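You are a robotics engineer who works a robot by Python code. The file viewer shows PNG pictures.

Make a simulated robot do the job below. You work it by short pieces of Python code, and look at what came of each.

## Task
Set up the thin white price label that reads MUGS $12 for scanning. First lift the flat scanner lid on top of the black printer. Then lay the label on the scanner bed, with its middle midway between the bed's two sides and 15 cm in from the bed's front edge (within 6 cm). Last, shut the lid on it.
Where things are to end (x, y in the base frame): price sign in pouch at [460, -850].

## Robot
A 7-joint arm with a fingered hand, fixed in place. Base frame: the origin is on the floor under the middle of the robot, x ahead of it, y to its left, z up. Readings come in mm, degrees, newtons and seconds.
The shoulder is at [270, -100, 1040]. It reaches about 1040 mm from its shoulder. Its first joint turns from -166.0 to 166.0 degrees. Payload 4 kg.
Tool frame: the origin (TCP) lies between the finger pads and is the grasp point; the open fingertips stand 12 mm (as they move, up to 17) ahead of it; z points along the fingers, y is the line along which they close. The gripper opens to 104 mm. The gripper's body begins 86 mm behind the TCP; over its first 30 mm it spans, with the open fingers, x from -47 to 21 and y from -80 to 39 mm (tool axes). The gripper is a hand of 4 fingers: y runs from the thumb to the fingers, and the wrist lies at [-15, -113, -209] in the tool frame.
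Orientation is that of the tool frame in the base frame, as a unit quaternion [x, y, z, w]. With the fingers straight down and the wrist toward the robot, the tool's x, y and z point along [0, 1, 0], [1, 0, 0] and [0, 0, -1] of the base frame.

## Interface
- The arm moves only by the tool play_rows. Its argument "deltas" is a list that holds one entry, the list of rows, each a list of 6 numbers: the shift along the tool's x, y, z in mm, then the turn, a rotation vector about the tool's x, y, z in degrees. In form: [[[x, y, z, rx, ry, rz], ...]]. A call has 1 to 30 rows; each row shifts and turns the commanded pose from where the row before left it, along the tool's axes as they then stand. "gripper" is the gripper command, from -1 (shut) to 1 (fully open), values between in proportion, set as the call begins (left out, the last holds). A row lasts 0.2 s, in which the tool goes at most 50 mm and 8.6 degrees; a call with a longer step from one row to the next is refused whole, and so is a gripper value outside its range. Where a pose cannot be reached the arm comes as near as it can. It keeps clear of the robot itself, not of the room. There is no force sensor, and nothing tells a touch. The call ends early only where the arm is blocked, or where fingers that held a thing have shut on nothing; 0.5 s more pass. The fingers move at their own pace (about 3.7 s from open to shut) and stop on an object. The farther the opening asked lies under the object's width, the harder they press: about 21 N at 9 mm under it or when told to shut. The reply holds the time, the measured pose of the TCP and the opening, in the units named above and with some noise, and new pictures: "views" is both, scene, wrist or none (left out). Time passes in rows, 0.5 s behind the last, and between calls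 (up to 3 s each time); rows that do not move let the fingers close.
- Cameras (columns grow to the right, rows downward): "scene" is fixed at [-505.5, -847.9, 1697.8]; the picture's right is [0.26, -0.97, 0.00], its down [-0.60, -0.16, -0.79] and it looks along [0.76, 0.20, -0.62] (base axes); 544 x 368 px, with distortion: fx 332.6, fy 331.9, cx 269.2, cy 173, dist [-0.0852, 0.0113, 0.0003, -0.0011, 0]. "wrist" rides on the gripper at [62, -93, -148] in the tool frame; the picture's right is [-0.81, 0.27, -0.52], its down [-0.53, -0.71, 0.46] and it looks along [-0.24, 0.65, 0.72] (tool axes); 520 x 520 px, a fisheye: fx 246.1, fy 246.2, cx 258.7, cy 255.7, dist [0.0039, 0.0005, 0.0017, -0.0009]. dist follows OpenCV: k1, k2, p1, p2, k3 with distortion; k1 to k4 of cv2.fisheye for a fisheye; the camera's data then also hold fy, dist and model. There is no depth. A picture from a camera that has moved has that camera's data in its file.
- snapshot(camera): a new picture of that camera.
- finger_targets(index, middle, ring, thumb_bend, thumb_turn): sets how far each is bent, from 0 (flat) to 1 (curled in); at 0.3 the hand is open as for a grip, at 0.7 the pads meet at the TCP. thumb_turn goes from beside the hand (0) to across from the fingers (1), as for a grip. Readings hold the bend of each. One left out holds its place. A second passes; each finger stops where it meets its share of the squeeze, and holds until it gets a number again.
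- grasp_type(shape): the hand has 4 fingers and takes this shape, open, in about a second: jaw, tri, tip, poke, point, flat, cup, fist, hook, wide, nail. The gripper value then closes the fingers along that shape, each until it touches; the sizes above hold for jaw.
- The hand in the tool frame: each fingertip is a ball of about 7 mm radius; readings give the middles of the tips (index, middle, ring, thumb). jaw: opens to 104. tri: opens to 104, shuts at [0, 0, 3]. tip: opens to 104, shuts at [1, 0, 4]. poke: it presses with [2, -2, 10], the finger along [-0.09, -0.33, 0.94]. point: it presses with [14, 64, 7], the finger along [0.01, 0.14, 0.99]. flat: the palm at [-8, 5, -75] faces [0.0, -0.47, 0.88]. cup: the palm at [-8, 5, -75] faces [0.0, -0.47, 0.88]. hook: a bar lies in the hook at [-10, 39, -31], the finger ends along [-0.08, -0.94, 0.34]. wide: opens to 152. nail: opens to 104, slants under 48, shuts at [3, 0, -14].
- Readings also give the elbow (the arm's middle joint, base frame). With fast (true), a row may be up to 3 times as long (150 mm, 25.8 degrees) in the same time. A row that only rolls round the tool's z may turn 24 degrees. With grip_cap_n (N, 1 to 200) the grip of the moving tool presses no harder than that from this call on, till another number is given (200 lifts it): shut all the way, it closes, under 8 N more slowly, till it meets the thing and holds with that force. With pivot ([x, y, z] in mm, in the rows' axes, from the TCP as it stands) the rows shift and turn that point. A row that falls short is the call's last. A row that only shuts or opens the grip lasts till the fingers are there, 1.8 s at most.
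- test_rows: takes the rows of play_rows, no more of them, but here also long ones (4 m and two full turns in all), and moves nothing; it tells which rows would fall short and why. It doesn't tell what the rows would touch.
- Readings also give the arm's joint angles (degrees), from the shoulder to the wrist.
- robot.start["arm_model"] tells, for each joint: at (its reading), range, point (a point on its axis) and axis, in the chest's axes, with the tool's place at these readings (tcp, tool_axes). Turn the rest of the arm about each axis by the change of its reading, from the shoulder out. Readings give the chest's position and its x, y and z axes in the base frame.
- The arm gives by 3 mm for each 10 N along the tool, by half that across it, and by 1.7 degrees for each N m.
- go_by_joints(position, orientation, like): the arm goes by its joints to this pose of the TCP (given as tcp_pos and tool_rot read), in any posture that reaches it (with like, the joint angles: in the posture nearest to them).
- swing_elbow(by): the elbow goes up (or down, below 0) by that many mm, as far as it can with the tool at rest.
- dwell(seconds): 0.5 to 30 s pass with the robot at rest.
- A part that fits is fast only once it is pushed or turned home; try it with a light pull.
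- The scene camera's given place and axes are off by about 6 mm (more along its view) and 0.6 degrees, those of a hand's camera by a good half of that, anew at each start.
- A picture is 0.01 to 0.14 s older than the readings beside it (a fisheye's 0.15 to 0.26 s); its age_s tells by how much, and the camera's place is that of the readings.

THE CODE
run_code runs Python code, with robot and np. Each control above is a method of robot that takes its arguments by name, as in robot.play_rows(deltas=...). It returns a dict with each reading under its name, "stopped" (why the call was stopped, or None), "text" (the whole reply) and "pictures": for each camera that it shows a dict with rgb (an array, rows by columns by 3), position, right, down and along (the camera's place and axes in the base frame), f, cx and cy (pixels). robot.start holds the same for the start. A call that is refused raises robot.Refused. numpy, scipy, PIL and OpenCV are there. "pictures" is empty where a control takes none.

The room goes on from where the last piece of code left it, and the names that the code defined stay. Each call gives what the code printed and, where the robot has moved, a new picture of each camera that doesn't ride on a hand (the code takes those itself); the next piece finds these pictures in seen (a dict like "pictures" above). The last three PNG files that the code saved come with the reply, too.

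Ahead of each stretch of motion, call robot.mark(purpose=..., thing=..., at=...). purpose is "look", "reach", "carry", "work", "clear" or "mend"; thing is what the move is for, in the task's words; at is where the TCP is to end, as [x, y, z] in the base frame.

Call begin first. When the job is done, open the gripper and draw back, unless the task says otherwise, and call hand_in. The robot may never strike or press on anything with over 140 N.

Request:
begin()

```text
The code runs in /workdir/runs/start0.
time_s: 0.0
tcp_pos: [364.0, -267.8, 1422.2]
tool_rot: [0.707, 0.707, 0.0, -0.002]
gripper_width: 103.6
shape: jaw
bend: [0.3, 0.3, 0.3, 0.3, 0.97]
fingertips: [[6.4, 58.4, 3.3], [-10.8, 58.9, 4.3], [-27.6, 59.5, 0.0], [0.1, -58.9, 2.5]]
joint angles: [3.9, -39.9, -26.0, 90.7, 0.8, 93.0, -29.1]
elbow: [24.0, -98.7, 1387.2]
chest position: [271.6, -0.9, 1039.5]
chest axes: [[1.0, 0.0, -0.001], [0.0, 1.0, 0.0011], [0.001, -0.0011, 1.0]]
at 0 s; pictures: scene
```

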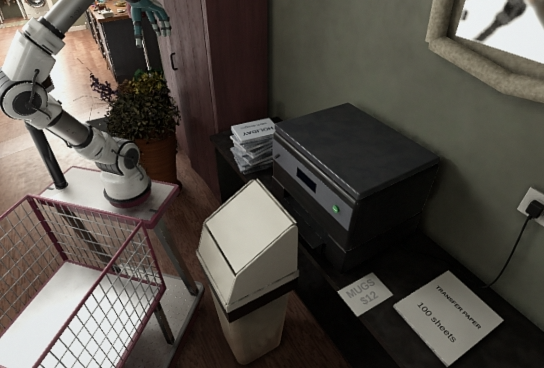

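```python
import numpy as np, cv2, json
from PIL import Image
print(robot.start.keys())
print(robot.start['text'])
print(robot.start['arm_model'])
s=robot.snapshot(camera='scene'); w=robot.snapshot(camera='wrist')
print(s['text']); print(w['text'])
for d in (s,w):
    for k,p in d['pictures'].items():
        print(k,{a:b for a,b in p.items() if a!='rgb'})
S0=s['pictures']['scene'];W0=w['pictures']['wrist']
Image.fromarray(S0['rgb']).resize((544*3,368*3),Image.LANCZOS).save('s0.png')
Image.fromarray(W0['rgb']).resize((1040,1040),Image.LANCZOS).save('w0.png')
```

```text
dict_keys(['stopped', 'text', 'time_s', 'tcp_pos', 'tool_rot', 'gripper_width', 'shape', 'bend', 'fingertips', 'joint angles', 'elbow', 'chest position', 'chest axes', 'pictures', 'arm_model'])
time_s: 0.0
tcp_pos: [364.0, -267.8, 1422.2]
tool_rot: [0.707, 0.707, 0.0, -0.002]
gripper_width: 103.6
shape: jaw
bend: [0.3, 0.3, 0.3, 0.3, 0.97]
fingertips: [[6.4, 58.4, 3.3], [-10.8, 58.9, 4.3], [-27.6, 59.5, 0.0], [0.1, -58.9, 2.5]]
joint angles: [3.9, -39.9, -26.0, 90.7, 0.8, 93.0, -29.1]
elbow: [24.0, -98.7, 1387.2]
chest position: [271.6, -0.9, 1039.5]
chest axes: [[1.0, 0.0, -0.001], [0.0, 1.0, 0.0011], [0.001, -0.0011, 1.0]]
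{'at': [3.93, -39.94, -26.01, 90.72, 0.8, 93.02, -29.06], 'range': [[-164.0, 164.0], [-84.0, 118.0], [-147.0, 147.0], [2.0, 147.0], [-164.0, 164.0], [-115.0, 115.0], [-172.0, 172.0]], 'point': [[-0.9, -99.1, -142.9], [-1.0, -98.9, 1.1], [-82.6, -93.2, 98.5], [-246.6, -99.3, 349.0], [-192.0, -156.1, 448.4], [-22.0, -279.9, 593.7], [20.2, -280.0, 537.9]], 'axis': [[0.001, -0.0011, -1.0], [0.0685, 0.9977, -0.001], [-0.6413, 0.0448, 0.766], [0.3967, 0.8739, 0.281], [0.6648, -0.4846, 0.5685], [0.3878, 0.8744, 0.2918], [0.6025, -0.0009, -0.7981]], 'slides': [False, False, False, False, False, False, False], 'tcp': [91.6, -265.2, 384.6], 'tool_axes': [[0.0001, 1.0, -0.0011], [1.0, -0.0001, 0.0009], [0.0009, -0.0011, -1.0]]}
taken
taken
scene {'position': array([-505.5, -847.9, 1697.8]), 'right': array([ 0.2564, -0.9666,  0.    ]), 'down': array([-0.5984, -0.1588, -0.7853]), 'along': array([ 0.759 ,  0.2014, -0.6191]), 'f': 332.6, 'cx': 269.2, 'cy': 173.0, 'fy': 331.9, 'dist': array([-0.0852,  0.0113,  0.0003, -0.0011,  0.    ]), 'model': 'radial', 'age_s': 0.045}
wrist {'position': array([ 270.8, -204.4, 1570.3]), 'right': array([ 0.2767, -0.8102,  0.5168]), 'down': array([-0.7131, -0.5335, -0.4546]), 'along': array([ 0.644 , -0.2427, -0.7255]), 'f': 246.1, 'cx': 258.7, 'cy': 255.7, 'fy': 246.2, 'dist': array([ 0.0039,  0.0005,  0.0017, -0.0009]), 'model': 'fisheye', 'age_s': 0.186}
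at 0 s; pictures: s0.png, w0.png
```

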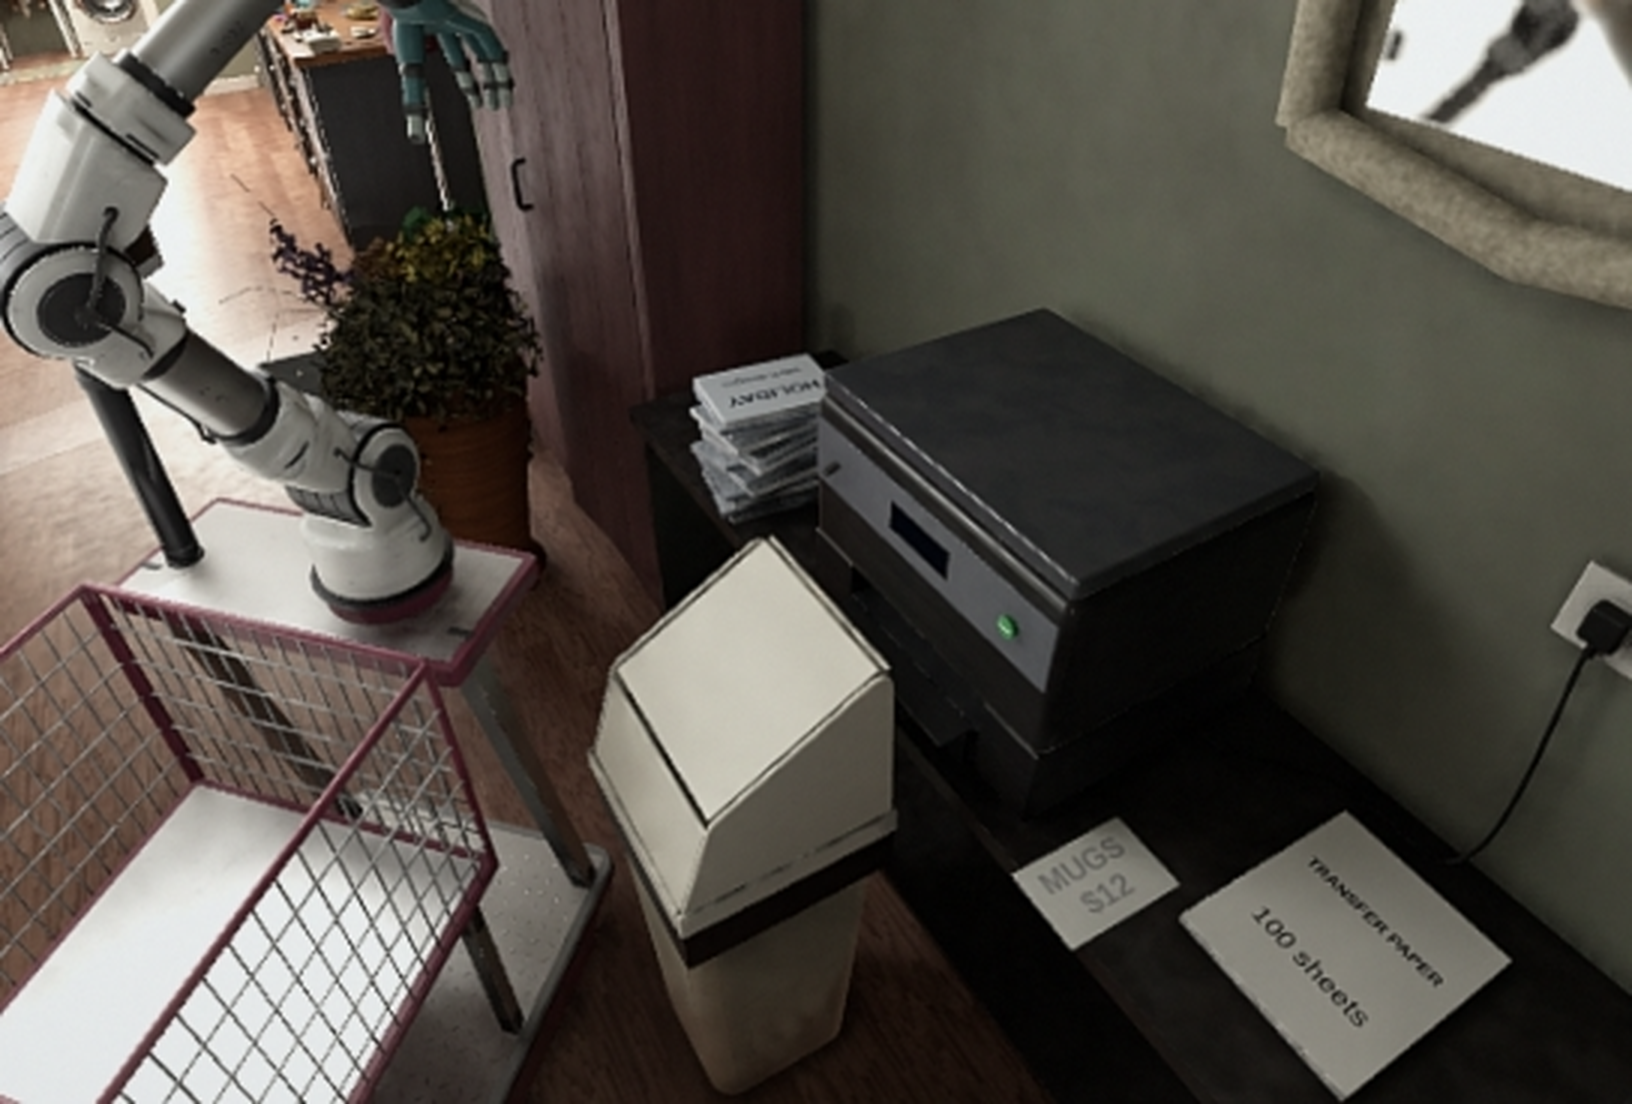

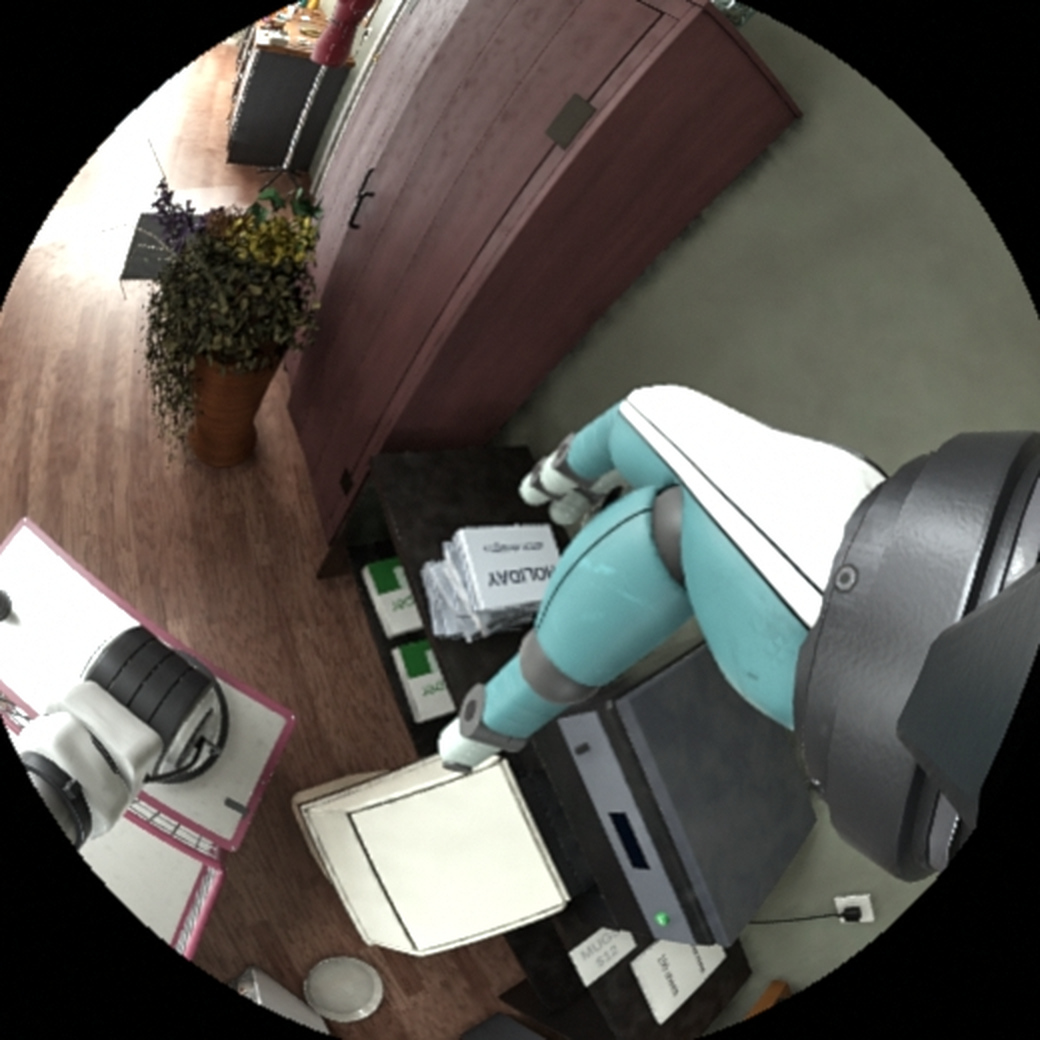

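```python
from scipy.spatial.transform import Rotation as R
def ray(p,uv):
    K=np.array([[p['f'],0,p['cx']],[0,p['fy'],p['cy']],[0,0,1.]])
    pts=np.array(uv,float).reshape(-1,1,2)
    if p['model']=='fisheye':
        x=(pts[:,0,0]-p['cx'])/p['f']; y=(pts[:,0,1]-p['cy'])/p['fy']
        td=np.hypot(x,y); t=td.copy(); k=p['dist']
        for _ in range(20): t=td/(1+k[0]*t**2+k[1]*t**4+k[2]*t**6+k[3]*t**8)
        d=np.stack([np.sin(t)*x/td,np.sin(t)*y/td,np.cos(t)],1)
    else:
        n=cv2.undistortPoints(pts,K,np.array(p['dist'],float)).reshape(-1,2)
        d=np.c_[n,np.ones(len(n))]
    M=np.stack([p['right'],p['down'],p['along']],1)
    d=d@M.T; d/=np.linalg.norm(d,axis=1)[:,None]
    return d[0] if len(d)==1 else d
def proj(p,P):
    P=np.array(P,float).reshape(-1,3)
    M=np.stack([p['right'],p['down'],p['along']],1)
    c=(P-p['position'])@np.linalg.inv(M).T
    k=p['dist']
    if p['model']=='fisheye':
        r=np.hypot(c[:,0],c[:,1]); t=np.arctan2(r,c[:,2]); td=t*(1+k[0]*t**2+k[1]*t**4+k[2]*t**6+k[3]*t**8)
        o=np.c_[p['cx']+p['f']*td*c[:,0]/r,p['cy']+p['fy']*td*c[:,1]/r]
    else:
        K=np.array([[p['f'],0,p['cx']],[0,p['fy'],p['cy']],[0,0,1.]])
        o=cv2.projectPoints(c,np.zeros(3),np.zeros(3),K,np.array(k,float))[0].reshape(-1,2)
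    return o[0] if len(o)==1 else o
def onz(p,uv,z):
    d=ray(p,uv); return p['position']+d*(z-p['position'][2])/d[2]
def tri(obs):
    A=np.zeros((3,3));b=np.zeros(3)
    for p,uv in obs:
        d=ray(p,uv);Q=np.eye(3)-np.outer(d,d);A+=Q;b+=Q@p['position']
    X=np.linalg.solve(A,b)
    return X.round(1),[np.round(proj(p,X)-uv,1) for p,uv in obs]
def avg(cam,n=6):
    ps=[robot.snapshot(camera=cam)['pictures'][cam] for _ in range(n)]
    p=dict(ps[-1]); p['rgb']=np.mean([q['rgb'].astype(float) for q in ps],0)
    for k in ('position','right','down','along'): p[k]=np.mean([q[k] for q in ps],0)
    return p
def crop(p,box,name,sc=6,gam=0.6,pts=None,grid=10):
    x0,y0,x1,y1=box
    a=(np.clip(p['rgb'][y0:y1,x0:x1]/255.,0,1)**gam*255).astype(np.float32)
    a=cv2.resize(a,None,fx=sc,fy=sc,interpolation=cv2.INTER_CUBIC).clip(0,255).astype(np.uint8).copy()
    f=lambda u,v:(int(round((u-x0+.5)*sc-.5)),int(round((v-y0+.5)*sc-.5)))
    if grid:
        for u in range(-(-x0//grid)*grid,x1,grid):
            X=f(u,0)[0]; cv2.line(a,(X,0),(X,8),(255,255,0),1)
            if u%(2*grid)==0: cv2.putText(a,str(u),(X-12,22),0,0.42,(255,255,0),1)
        for v in range(-(-y0//grid)*grid,y1,grid):
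            Y=f(0,v)[1]; cv2.line(a,(0,Y),(8,Y),(255,255,0),1)
            if v%(2*grid)==0: cv2.putText(a,str(v),(10,Y+4),0,0.42,(255,255,0),1)
    if pts is not None:
        for u,v in np.array(pts).reshape(-1,2): cv2.circle(a,f(u,v),3,(255,0,0),1)
    Image.fromarray(a).save(name)
S0=avg('scene',12);W0=avg('wrist',12)
print(robot.snapshot(camera='scene').keys())
crop(S0,(255,90,455,290),'a.png',6,0.5)
crop(S0,(300,240,420,350),'b.png',9,0.45)
crop(W0,(240,310,440,520),'c.png',6,0.55)
```

```text
dict_keys(['stopped', 'text', 'taken', 'pictures'])
at 0 s; pictures: a.png, b.png, c.png
```

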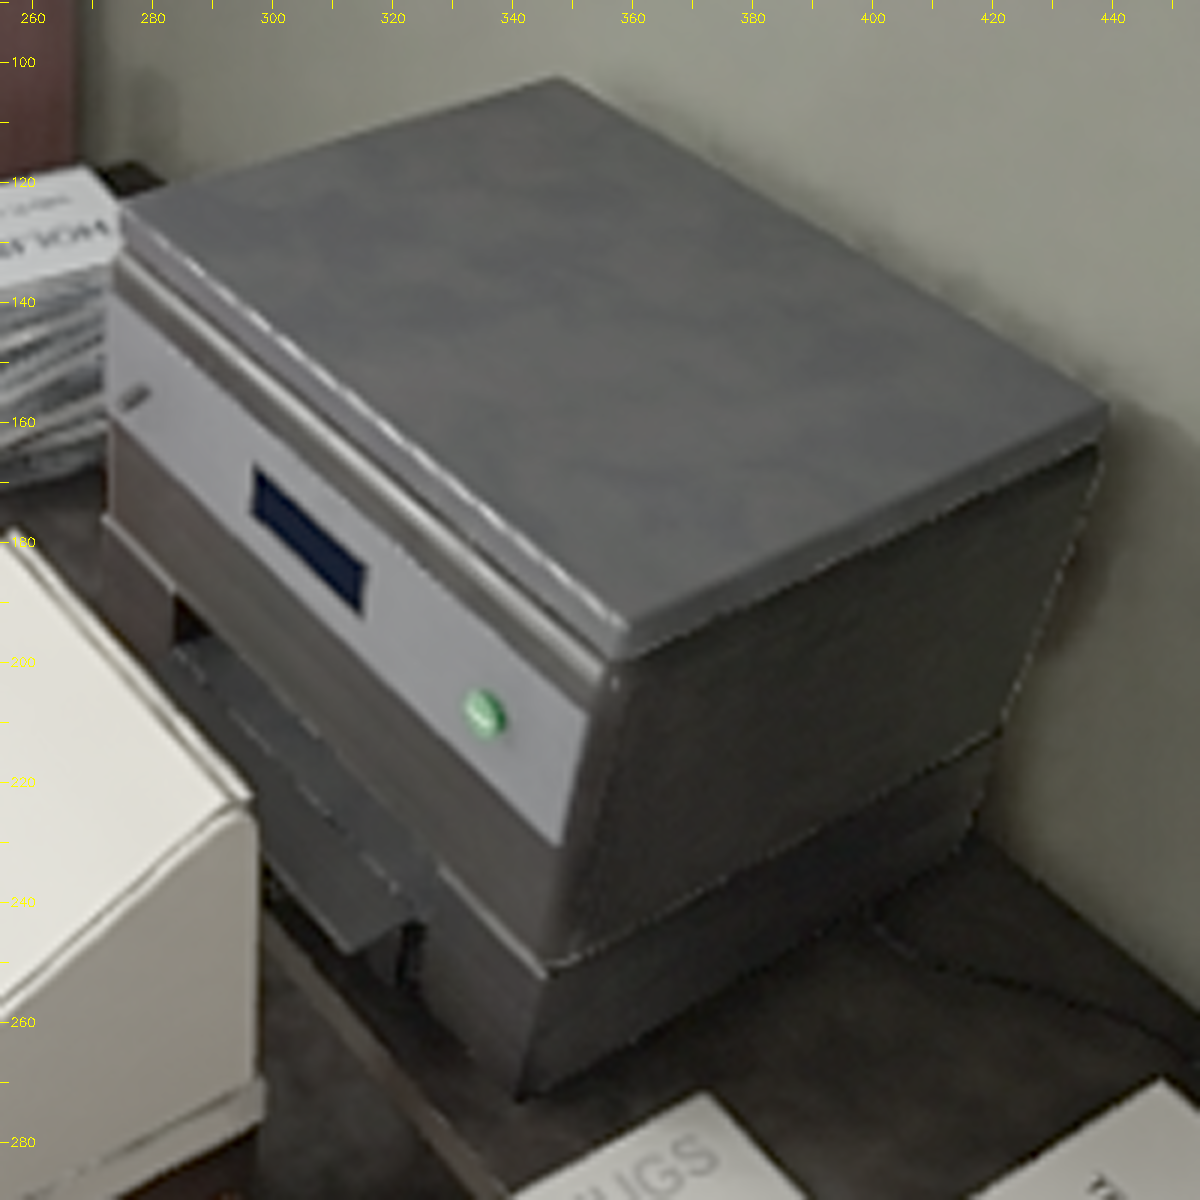

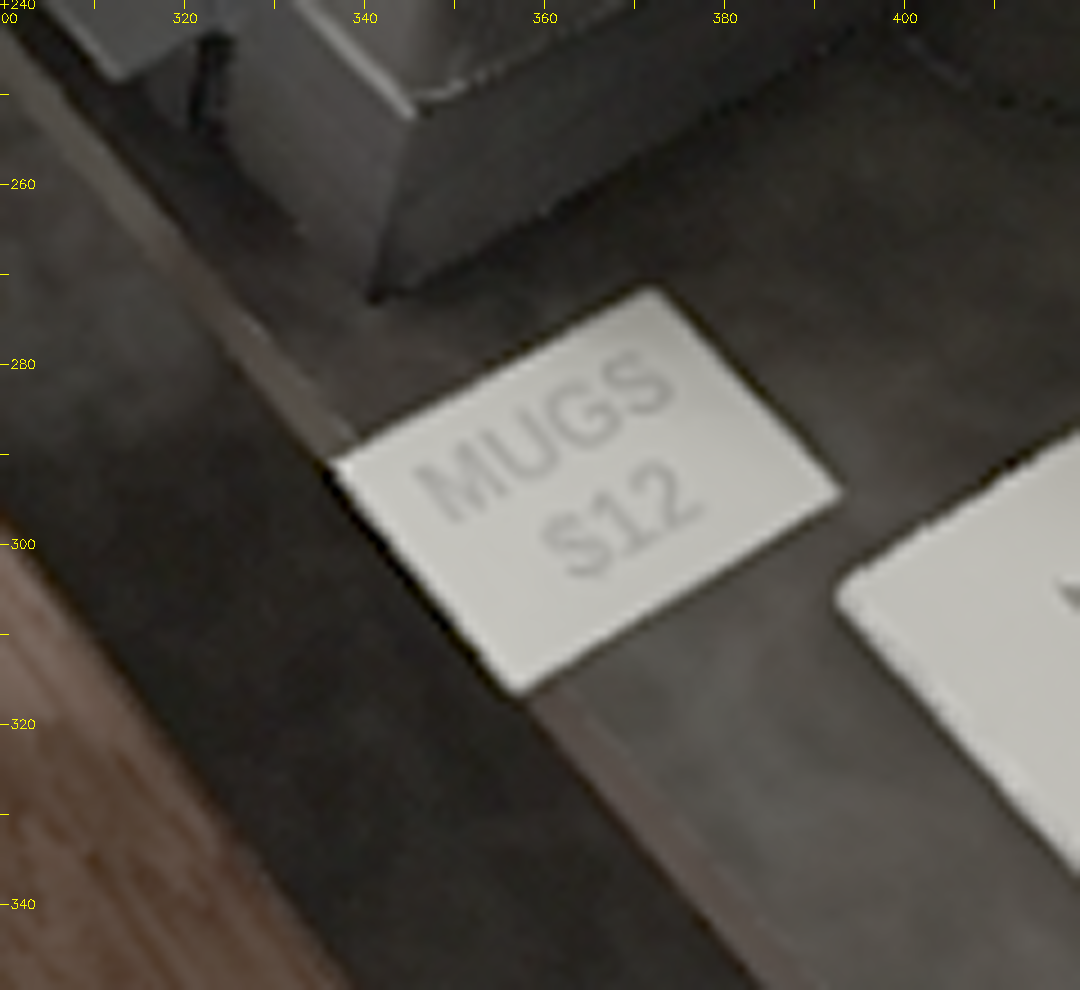

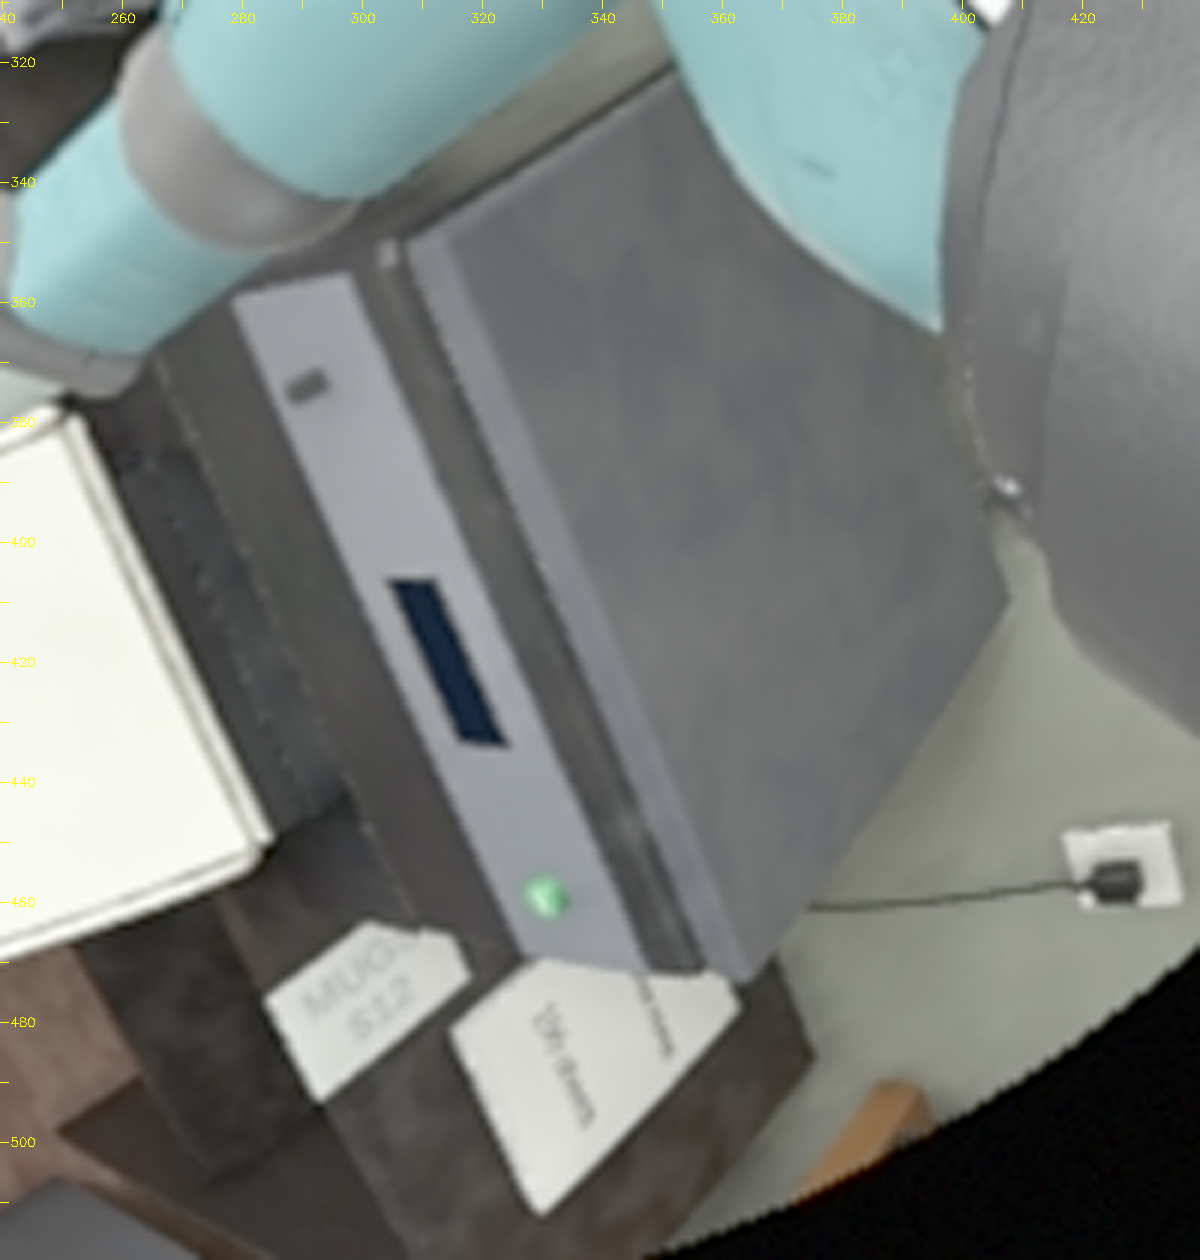

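```python
A=lambda x,y:(255+(x+.5)/6-.5,90+(y+.5)/6-.5)
B=lambda x,y:(300+(x+.5)/9-.5,240+(y+.5)/9-.5)
C=lambda x,y:(240+(x+.5)/6-.5,310+(y+.5)/6-.5)
S3=lambda x,y:((x+.5)/3-.5,(y+.5)/3-.5)
W2=lambda x,y:((x+.5)/2-.5,(y+.5)/2-.5)
M={'green':(A(484,714),C(546,897)),
'dispTL':(A(257,464),C(436,580)),'dispBL':(A(251,515),C(387,579)),'dispTR':(A(367,567),C(509,747)),'dispBR':(A(361,618),C(460,741)),
'lidFRtop':(A(630,622),C(750,980)),'lidBRtop':(A(1110,405),C(1012,598)),'lidFLtop':(A(122,204),C(443,228)),
'lidFLbot':(A(124,235),C(408,245)),
'panelTR':(A(588,714),C(648,975)),'panelBR':(A(558,848),C(528,960)),'panelTL':(A(110,287),C(349,272)),'panelBL':(A(106,410),C(232,295)),
'labFL':(B(331,465),C(264,1001)),'labFR':(B(516,698),C(319,1104)),'labBR':(B(845,493),C(472,975)),
'paperFL':(B(833,595),C(450,1028)),'paperFR':(S3(1343,1098),C(541,1216)),'paperBR':(S3(1510,961),C(741,1008)),
'binBR':(A(251,797),C(274,838)),'binBL':(A(14,530),C(75,405)),
'binFR':(S3(708,826),W2(417,951)),'binFL':(S3(621,679),W2(351,815)),
'plug':(S3(1603,627),C(1116,882)),
'holFL':(S3(693,378),W2(461,530)),'holBL':(S3(808,354),W2(549,524)),
'standR':(S3(457,668),W2(232,849)),'standL':(S3(535,556),W2(294,717))}
for k,(a,b) in M.items(): print(k,*tri([(S0,a),(W0,b)]))
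```

```text
green [ 243.6 -857.   991.7] [array([ 0.2, -0.2]), array([-0.2,  0.1])]
dispTL [ 395.8 -709.1 1010.1] [array([ 0.1, -0.1]), array([-0.2,  0.1])]
dispBL [ 395.9 -708.3  973.4] [array([ 0.3, -0.3]), array([-0.5,  0.2])]
dispTR [ 321.4 -783.7 1009.9] [array([ 0.1, -0.2]), array([-0.2,  0.1])]
dispBR [ 322.  -784.   973.4] [array([ 0.3, -0.3]), array([-0.4,  0.2])]
lidFRtop [ 211.  -913.6 1093.7] [array([-0.2,  0.2]), array([ 0.2, -0.1])]
lidBRtop [  460.1 -1160.   1090.2] [array([-0.1,  0.1]), array([ 0.1, -0. ])]
lidFLtop [ 528.3 -596.8 1091.8] [array([ 0.4, -0.6]), array([-0.9,  0.4])]
lidFLbot [ 525.4 -598.  1070.3] [array([ 0.2, -0.2]), array([-0.3,  0.1])]
panelTR [ 207.  -903.6 1036.2] [array([-0.2,  0.2]), array([ 0.3, -0.1])]
panelBR [ 202.2 -903.8  948.6] [array([ 0.1, -0.1]), array([-0.2,  0.1])]
panelTL [ 515.2 -592.2 1038.2] [array([ 0.2, -0.2]), array([-0.4,  0.2])]
panelBL [ 516.5 -590.8  944.2] [array([ 0.4, -0.4]), array([-0.7,  0.3])]
labFL [ 129.  -905.4  734.7] [array([-0.1,  0.1]), array([ 0.1, -0. ])]
labFR [  53.9 -977.5  735.9] [array([ 0.1, -0.1]), array([-0.1,  0. ])]
labBR [  163.3 -1089.4   734.1] [array([ 0.1, -0.1]), array([-0.1,  0.1])]
paperFL [  119.7 -1084.    733.4] [array([-0.2,  0.1]), array([ 0.1, -0.1])]
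paperFR [  -43.2 -1230.5   747. ] [array([-0.4,  0.4]), array([ 0.3, -0.1])]
paperBR [  139.6 -1424.7   745.2] [array([ 0.2, -0.2]), array([-0.2,  0.1])]
binBR [ 249.5 -742.1  895.7] [array([ 0.6, -0.5]), array([-0.7,  0.3])]
binBL [ 442.9 -549.6  893. ] [array([ 0.6, -0.5]), array([-0.8,  0.3])]
binFR [  85.6 -579.4  768.7] [array([ 0.5, -0.3]), array([-0.5,  0.2])]
binFL [ 271.4 -398.1  758.8] [array([ 0.7, -0.3]), array([-0.9,  0.2])]
plug [  264.8 -1386.   1094.4] [array([-0.4,  0.6]), array([ 0.4, -0.2])]
holFL [ 737.1 -337.3  927.5] [array([ 0.4, -0.4]), array([-0.8,  0.3])]
holBL [ 860.8 -485.4  923.3] [array([ 0.2, -0.3]), array([-0.4,  0.2])]
standR [ 155.  -249.3  854. ] [array([-0.4,  0.1]), array([ 0.5, -0.1])]
standL [ 363.5 -247.3  854.7] [array([ 0.4, -0.2]), array([-0.6,  0.1])]
at 0 s; pictures: none, as the robot has not moved
```

```python
c45=np.sqrt(.5)
Q=np.array([[c45,c45,0],[-c45,c45,0],[0,0,1.]])  # columns: u,v,z in base
toU=lambda P:(np.array(P)@Q)
toB=lambda U:(np.array(U)@Q.T)
np.set_printoptions(precision=1,suppress=True,linewidth=160)
for k,(a,b) in M.items(): print(k,toU(tri([(S0,a),(W0,b)])[0]))
print('target',toU([460,-850,1070]))
for n,px in dict(e1=B(10,45),e2=B(200,265),e3=B(355,440),e4=B(560,682),e5=B(825,985),lFL=B(331,465),lFR=B(516,698),lBR=B(845,493),lBL=B(652,284),prFR=B(372,300),prBR=A(970,835),wall1=A(985,838),wall2=A(1195,1005)).items(): print(n,toU(onz(S0,px,734)))
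print('basket bottom corner',*tri([(S0,S3(490,862)),(W0,W2(219,868))]))
def onu(p,uv,u):
    d=toU(ray(p,uv));o=toU(p['position']);return o+d*(u-o[0])/d[0]
def onv(p,uv,v):
    d=toU(ray(p,uv));o=toU(p['position']);return o+d*(v-o[1])/d[1]
for px in [(1280,125),(1290,150),(1515,280),(1295,0)]: print('frame',onu(S0,S3(*px),1180),onu(S0,S3(*px),1150))
print('wardrobe',toU(onz(S0,S3(632,410),734)),toU(onz(W0,W2(372,455),734)),toU(onz(W0,W2(528,447),734)))
crop(S0,(0,150,320,368),'a.png',4,0.7,grid=20)
crop(S0,(335,140,450,225),'b.png',11,0.45)
crop(S0,(100,0,200,70),'c.png',10,0.7)
```

```text
green [ 778.2 -433.7  991.7]
dispTL [ 781.3 -221.5 1010.1]
dispBL [ 780.8 -220.9  973.4]
dispTR [ 781.4 -326.9 1009.9]
dispBR [ 782.1 -326.7  973.4]
lidFRtop [ 795.2 -496.8 1093.7]
lidBRtop [1145.6 -494.9 1090.2]
lidFLtop [ 795.6  -48.4 1091.8]
lidFLbot [ 794.4  -51.3 1070.3]
panelTR [ 785.3 -492.6 1036.2]
panelBR [ 782.1 -496.1  948.6]
panelTL [ 783.1  -54.4 1038.2]
panelBL [783.  -52.5 944.2]
labFL [ 731.4 -549.   734.7]
labFR [ 729.3 -653.1  735.9]
labBR [ 885.8 -654.9  734.1]
paperFL [ 851.1 -681.9  733.4]
paperFR [ 839.5 -900.6  747. ]
paperBR [1106.1 -908.7  745.2]
binBR [ 701.2 -348.3  895.7]
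binBL [701.8 -75.4 893. ]
binFR [ 470.2 -349.2  768.7]
binFL [473.4 -89.6 758.8]
plug [1167.3 -792.8 1094.4]
holFL [759.7 282.7 927.5]
holBL [951.9 265.4 923.3]
standR [285.9 -66.7 854. ]
standL [431.9  82.2 854.7]
target [ 926.3 -275.8 1070. ]
e1 [ 741.9 -327.6  734. ]
e2 [ 743.8 -454.2  734. ]
e3 [ 746.4 -544.9  734. ]
e4 [ 746.7 -656.   734. ]
e5 [ 749.1 -780.   734. ]
lFL [ 732.3 -548.6  734. ]
lFR [ 729.8 -652.6  734. ]
lBR [ 885. -655.  734.]
lBL [ 887.8 -550.8  734. ]
prFR [ 790.6 -500.7  734. ]
prBR [1177.5 -495.8  734. ]
wall1 [1184.1 -502.8  734. ]
wall2 [1188.2 -664.4  734. ]
basket bottom corner [  70.4 -265.5  583.1] [array([-2.8,  0.8]), array([ 2.7, -0.5])]
frame [1180.  -309.  1403.8] [1150.  -329.7 1413.2]
frame [1180.  -328.2 1383.4] [1150.  -348.3 1393.4]
frame [1180.  -587.8 1346. ] [1150.  -599.6 1357.2]
frame [1180.  -290.6 1521.5] [1150.  -311.9 1527.2]
wardrobe [740.7 542.3 734. ] [745.7 555.9 734. ] [1178.9  548.9  734. ]
at 0 s; pictures: a.png, b.png, c.png
```

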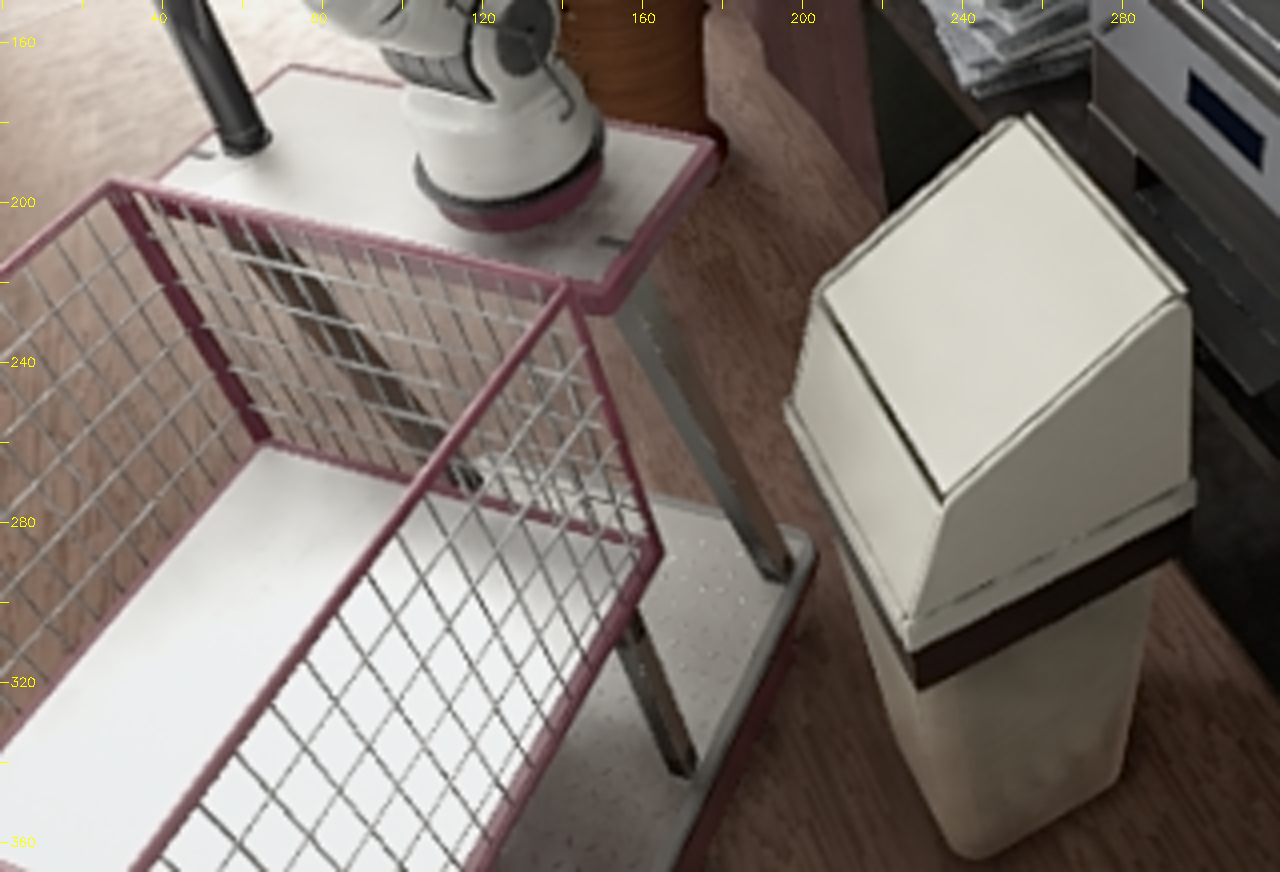

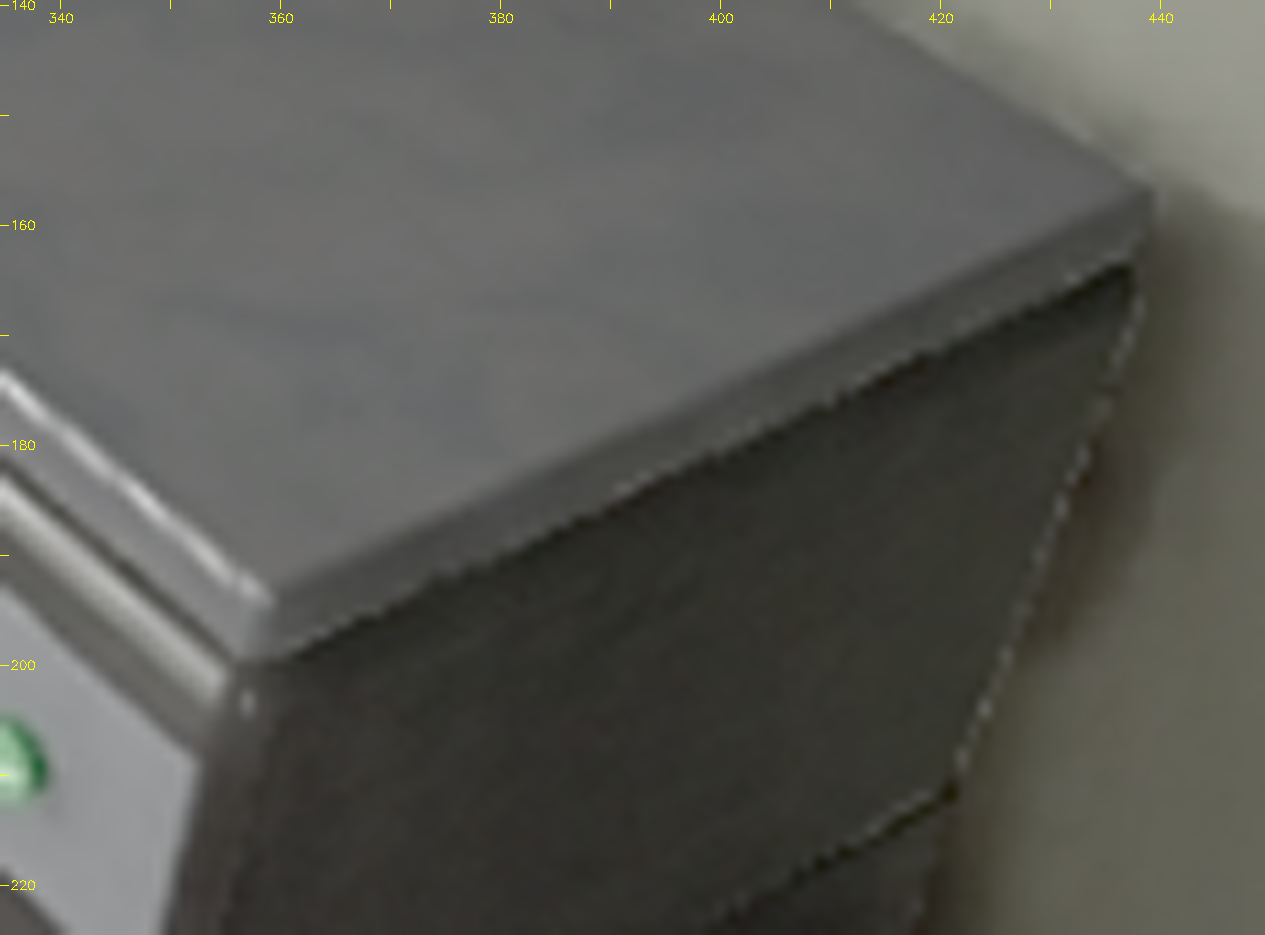

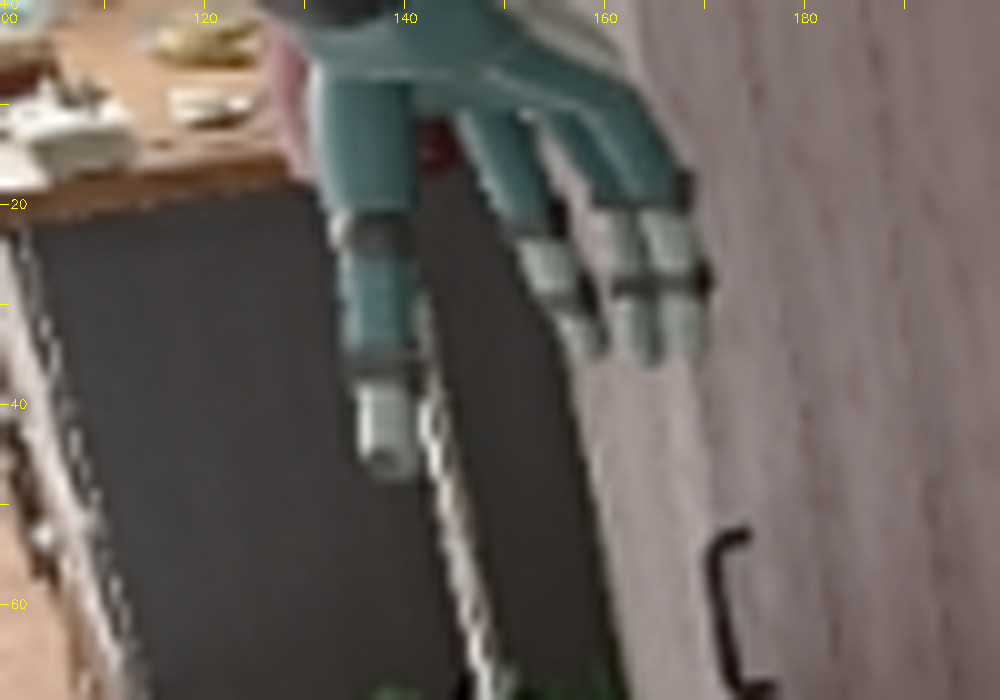

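```python
from scipy.spatial.transform import Slerp, RotationSpline
from scipy.optimize import least_squares
R0=np.array([[0,0,1],[1,0,0],[0,1,0.]])  # tool axes (cols) in u,v,z
def ori(phi,psi=0,roll=0):
    return R.from_euler('z',psi,degrees=True).as_matrix()@R.from_euler('y',phi,degrees=True).as_matrix()@R0@R.from_euler('z',roll,degrees=True).as_matrix()
def pose(pt,Rm,tp=(0,0,0)): return (np.array(pt,float)-Rm@np.array(tp,float),Rm)
def meas(r): return (toU(r['tcp_pos']),Q.T@R.from_quat(r['tool_rot']).as_matrix())
def rows_of(start,poses):
    out=[];p,Rm=start
    for q,Rn in poses:
        out.append([float(x) for x in np.r_[Rm.T@(q-p),R.from_matrix(Rm.T@Rn).as_rotvec(degrees=True)]]);p,Rm=q,Rn
    return out
def ease(n,a=True,b=True):
    w=np.ones(n);k=max(1,min(3,n//3))
    for i in range(k):
        if a:w[i]=min(w[i],(i+1)/(k+1))
        if b:w[-1-i]=min(w[-1-i],(i+1)/(k+1))
    return np.clip(np.cumsum(w)/w.sum(),0,1)
def line(a,b,n,tp=(0,0,0),ctrl=(),ea=True,eb=True):
    tp=np.array(tp,float);P=[a[0]+a[1]@tp]+[np.array(c,float) for c in ctrl]+[b[0]+b[1]@tp]
    sl=Slerp([0,1],R.from_matrix([a[1],b[1]]));out=[]
    for t in ease(n,ea,eb):
        q=list(P)
        while len(q)>1:q=[(1-t)*x+t*y for x,y in zip(q[:-1],q[1:])]
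        out.append(pose(q[0],sl(t).as_matrix(),tp))
    return out
am=robot.start['arm_model'];CH=np.array([271.,-1.,1039.])
def fk(q):
    T=np.eye(3);t=np.zeros(3);pts=[]
    for i in range(7):
        p=np.array(am['point'][i]);a=np.array(am['axis'][i]);a/=np.linalg.norm(a)
        pts.append(T@p+t)
        Ri=R.from_rotvec(a*np.radians(q[i]-am['at'][i])).as_matrix()
        t=T@(p-Ri@p)+t;T=T@Ri
    return toU(T@np.array(am['tcp'])+t+CH),Q.T@T@np.array(am['tool_axes']).T,toU(np.array(pts)+CH)
lo,hi=np.array(am['range']).T
def ik(ps,q0):
    def f(q):
        p,Rm,_=fk(q);return np.r_[p-ps[0],5*R.from_matrix(Rm.T@ps[1]).as_rotvec(degrees=True),0.02*(q-q0)]
    s=least_squares(f,np.clip(q0,lo+.1,hi-.1),bounds=(lo,hi));return s.x,np.linalg.norm(s.fun[:6])
MID=np.array([-10.8,58.9,4.3])
cmd=meas(robot.start)
pre=pose([738,-170,1090],ori(20,-3),MID)
path=line(cmd,pre,15,MID,ctrl=[(640,-150,1150)])
q=np.array(am['at'])
for ps in path:
    q,e=ik(ps,q);P=fk(q)[2];print(q,round(e,1),'elb',P[3],'wr',P[5],'tcp',ps[0])
rows=rows_of(cmd,path);print(np.array(rows))
print(robot.test_rows(deltas=[rows])['text'])
far=[pre,pose([900,-170,1300],ori(5,-3),MID),pose([1100,-150,1440],ori(30,-10),MID),pose([700,-400,1200],ori(30,-10)),pose([735,-600,800],ori(30,-15)),pose([735,-600,735],ori(30,-15)),pose([735,-600,735],ori(30,-5)),pose([700,-500,1150],ori(30,-15)),pose([870,-275,1085],ori(50,-15))]
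print(robot.test_rows(deltas=[rows_of(cmd,far)])['text'])
```

```text
[  4.1 -41.3 -27.4  93.5   0.   90.1 -30.1] 0.0 elb [  81.7  -59.6 1381.6] wr [ 376.9  -33.3 1616.5] tcp [ 452.1   58.3 1409.6]
[  4.6 -44.4 -29.6  98.5  -1.6  84.5 -31.8] 0.0 elb [  67.   -70.8 1367.2] wr [ 374.8  -53.3 1586.1] tcp [ 462.9   39.7 1384.9]
[  5.2 -48.5 -33.1 105.2  -3.9  76.3 -34.2] 0.0 elb [  48.3  -85.4 1346. ] wr [ 372.4  -80.7 1540.6] tcp [ 479.1   13.3 1349.3]
[  5.6 -53.3 -38.4 113.   -6.8  65.4 -37.1] 0.0 elb [  29.  -102.8 1318.5] wr [ 370.5 -112.4 1480.5] tcp [ 501.   -18.8 1304.2]
[  5.4 -57.5 -44.1 119.6  -9.7  54.5 -39.7] 0.0 elb [  15.6 -119.3 1292. ] wr [ 370.4 -138.6 1421.1] tcp [ 522.9  -47.4 1262.2]
[  4.6 -61.2 -50.4 125.2 -12.8  43.6 -42. ] 0.0 elb [   7.8 -136.3 1266.2] wr [ 372.5 -159.5 1362.8] tcp [ 545.1  -72.5 1223.2]
[  3.1 -64.7 -57.  129.8 -15.9  32.7 -44.4] 0.0 elb [   5.3 -154.5 1240.6] wr [ 377.1 -175.  1306. ] tcp [ 567.5  -94.3 1187.3]
[  1.  -68.1 -64.  133.6 -19.1  21.7 -46.7] 0.0 elb [   8.3 -174.4 1214.4] wr [ 384.4 -185.5 1251.1] tcp [ 590.  -112.8 1154.7]
[ -1.8 -71.5 -71.  136.5 -22.2  10.9 -49.4] 0.0 elb [  16.8 -196.  1186.3] wr [ 394.6 -191.  1198.5] tcp [ 612.6 -128.  1125.4]
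[ -5.3 -75.5 -77.7 138.5 -25.2   0.3 -52.3] 0.0 elb [  30.8 -218.9 1154.2] wr [ 407.8 -191.7 1148.6] tcp [ 635.3 -140.  1099.4]
[ -9.3 -80.2 -83.7 139.6 -28.2  -9.7 -55.7] 0.0 elb [  50.1 -241.5 1115.9] wr [ 424.1 -188.  1101.8] tcp [ 658.  -148.9 1076.9]
[-13.4 -84.  -89.8 140.  -36.1 -20.  -53.6] 0.0 elb [  75.  -260.  1084.3] wr [ 443.6 -180.  1058.5] tcp [ 680.7 -154.8 1057.9]
[-17.1 -84.  -95.3 139.8 -44.  -29.8 -48.8] 0.0 elb [  99.4 -271.4 1080.5] wr [ 460.2 -171.3 1028.6] tcp [ 697.6 -157.2 1046. ]
[-19.9 -84.  -98.7 139.4 -47.3 -36.5 -47.3] 0.0 elb [ 118.5 -279.1 1078.1] wr [ 472.3 -164.4 1010. ] tcp [ 708.8 -157.9 1039.2]
[ -21.5  -84.  -100.4  139.1  -48.6  -39.8  -46.8] 0.0 elb [ 129.  -282.7 1077. ] wr [ 478.6 -160.5 1001.1] tcp [ 714.4 -157.9 1036.1]
[[-10.7  -3.   12.6  -1.4  -0.6   0.9]
 [-20.7  -5.8  24.7  -2.7  -1.2   1.7]
 [-29.4  -8.3  36.   -4.1  -1.8   2.6]
 [-36.1 -10.3  46.1  -5.5  -2.4   3.5]
 [-32.4  -9.7  43.9  -5.5  -2.4   3.5]
 [-28.7  -9.   41.8  -5.5  -2.4   3.5]
 [-25.   -8.3  39.6  -5.5  -2.4   3.5]
 [-21.3  -7.5  37.4  -5.5  -2.4   3.5]
 [-17.7  -6.6  35.3  -5.5  -2.4   3.5]
 [-14.   -5.7  33.2  -5.5  -2.4   3.5]
 [-10.4  -4.9  31.2  -5.5  -2.4   3.5]
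 [ -6.7  -4.   29.1  -5.5  -2.4   3.5]
 [ -2.5  -2.6  20.5  -4.1  -1.8   2.6]
 [ -0.4  -1.6  13.   -2.7  -1.2   1.7]
 [  0.2  -0.8   6.3  -1.4  -0.6   0.9]]
every row is in reach
fingertips at the last pose, as now bent (base frame): [[413.0, -630.0, 1092.0], [401.0, -642.0, 1092.0], [386.0, -650.0, 1094.0], [381.0, -603.0, 982.0]]
every row is in reach
fingertips at the last pose, as now bent (base frame): [[449.0, -847.0, 1123.0], [435.0, -856.0, 1123.0], [419.0, -863.0, 1126.0], [399.0, -772.0, 1048.0]]
at 0 s; pictures: scene
```

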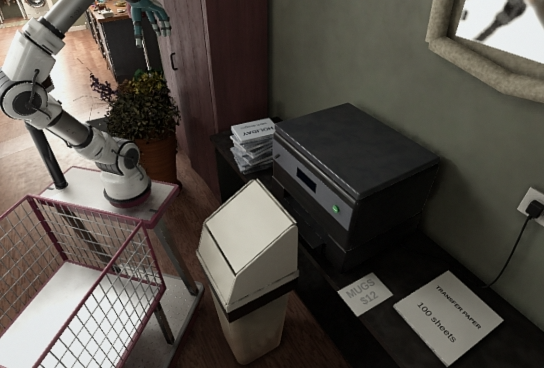

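```python
LOG=[]
def status(r):
    global last
    last=r;m=meas(r);tips=m[0]+np.array(r['fingertips'])@m[1].T
    print('t',r['time_s'],'stopped',r['stopped'],'tcp',m[0],'err',m[0]-cmd[0],'rot err',R.from_matrix(m[1]@cmd[1].T).as_rotvec(degrees=True).round(2).tolist(),'w',r['gripper_width'])
    print(' bend',r['bend'],'tips',r['fingertips']);print(' tipsU',tips.round(1).tolist());print(' q',r['joint angles'],'elbow',toU(r['elbow']))
    LOG.append((cmd,r))
def play(path,**kw):
    global cmd
    rows=rows_of(cmd,path)
    r=robot.play_rows(deltas=[rows],**kw);cmd=path[-1];status(r)
    if r['stopped']:print(r['text'])
    return r
def mark(purpose,thing,ps): robot.mark(purpose=purpose,thing=thing,at=[float(round(x)) for x in toB(ps[0])])
pre=pose([738,-235,1088],ori(20,-3),MID)
path=line(cmd,pre,16,MID,ctrl=[(640,-215,1150)])
t=robot.test_rows(deltas=[rows_of(cmd,path)])['text'];print(t)
if t.startswith('every'):
    mark('reach','scanner lid',pose([788,-235,1084],ori(20,-3),MID))
    r=play(path);print(r['text'])
    S1=avg('scene',8);W1=avg('wrist',8)
    crop(W1,(0,0,520,520),'a.png',2,0.6,grid=20)
    crop(S1,(200,80,400,260),'b.png',6,0.6)
```

```text
every row is in reach
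fingertips at the last pose, as now bent (base frame): [[367.0, -675.0, 1090.0], [356.0, -688.0, 1090.0], [340.0, -696.0, 1092.0], [336.0, -649.0, 980.0]]
Traceback (most recent call last):
  File "code6", line 21, in <module>
    r=play(path);print(r['text'])
  File "code6", line 12, in play
    r=robot.play_rows(deltas=[rows],**kw);cmd=path[-1];status(r)
Refused: row 4 steps farther than a row can; nothing moved
at 0 s; pictures: scene
```

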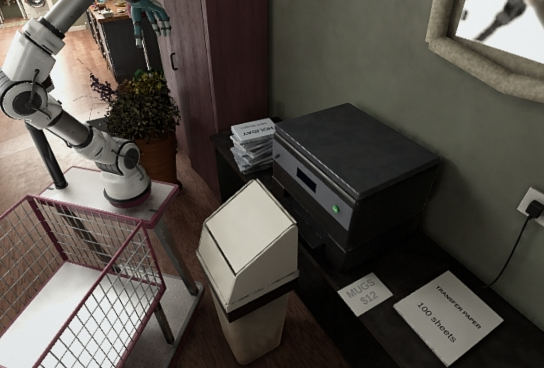

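```python
def steps(path):
    a=np.array(rows_of(cmd,path));return np.linalg.norm(a[:,:3],axis=1).max(),np.linalg.norm(a[:,3:],axis=1).max()
path=line(cmd,pre,21,MID,ctrl=[(640,-190,1170)]);print(steps(path))
r=play(path);print(r['text'])
S1=avg('scene',8);W1=avg('wrist',8)
crop(W1,(0,0,520,520),'a.png',2,0.6,grid=20)
crop(S1,(200,80,400,260),'b.png',6,0.6)
```

```text
(np.float64(42.72839077460854), np.float64(4.6273793407360575))
t 7.7 stopped None tcp [ 714.8 -222.8 1037.8] err [0.4 0.1 3.7] rot err [-0.11, 0.04, 0.28] w 103.7
 bend [0.3, 0.3, 0.3, 0.3, 0.97] tips [[6.4, 58.4, 3.3], [-10.8, 58.9, 4.3], [-27.6, 59.5, 0.0], [0.1, -58.9, 2.5]]
 tipsU [[738.2, -217.4, 1091.5], [738.5, -234.6, 1091.7], [733.9, -251.2, 1093.8], [697.0, -222.0, 981.6]]
 q [87.9, 37.2, -17.9, 130.8, 131.9, 107.0, -162.3] elbow [ 462.7  -85.5 1357. ]
time_s: 7.7
tcp_pos: [347.9, -663.0, 1037.8]
tool_rot: [0.764, 0.296, 0.206, 0.535]
gripper_width: 103.7
shape: jaw
bend: [0.3, 0.3, 0.3, 0.3, 0.97]
fingertips: [[6.4, 58.4, 3.3], [-10.8, 58.9, 4.3], [-27.6, 59.5, 0.0], [0.1, -58.9, 2.5]]
joint angles: [87.9, 37.2, -17.9, 130.8, 131.9, 107.0, -162.3]
elbow: [266.7, -387.6, 1357.0]
joints allow a turn about the tool's z of: [50.0, -20.0]
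chest position: [271.6, -2.0, 1038.5]
chest axes: [[1.0, 0.0, -0.0012], [0.0, 1.0, 0.002], [0.0012, -0.002, 1.0]]
at 8 s; pictures: scene, a.png, b.png
```

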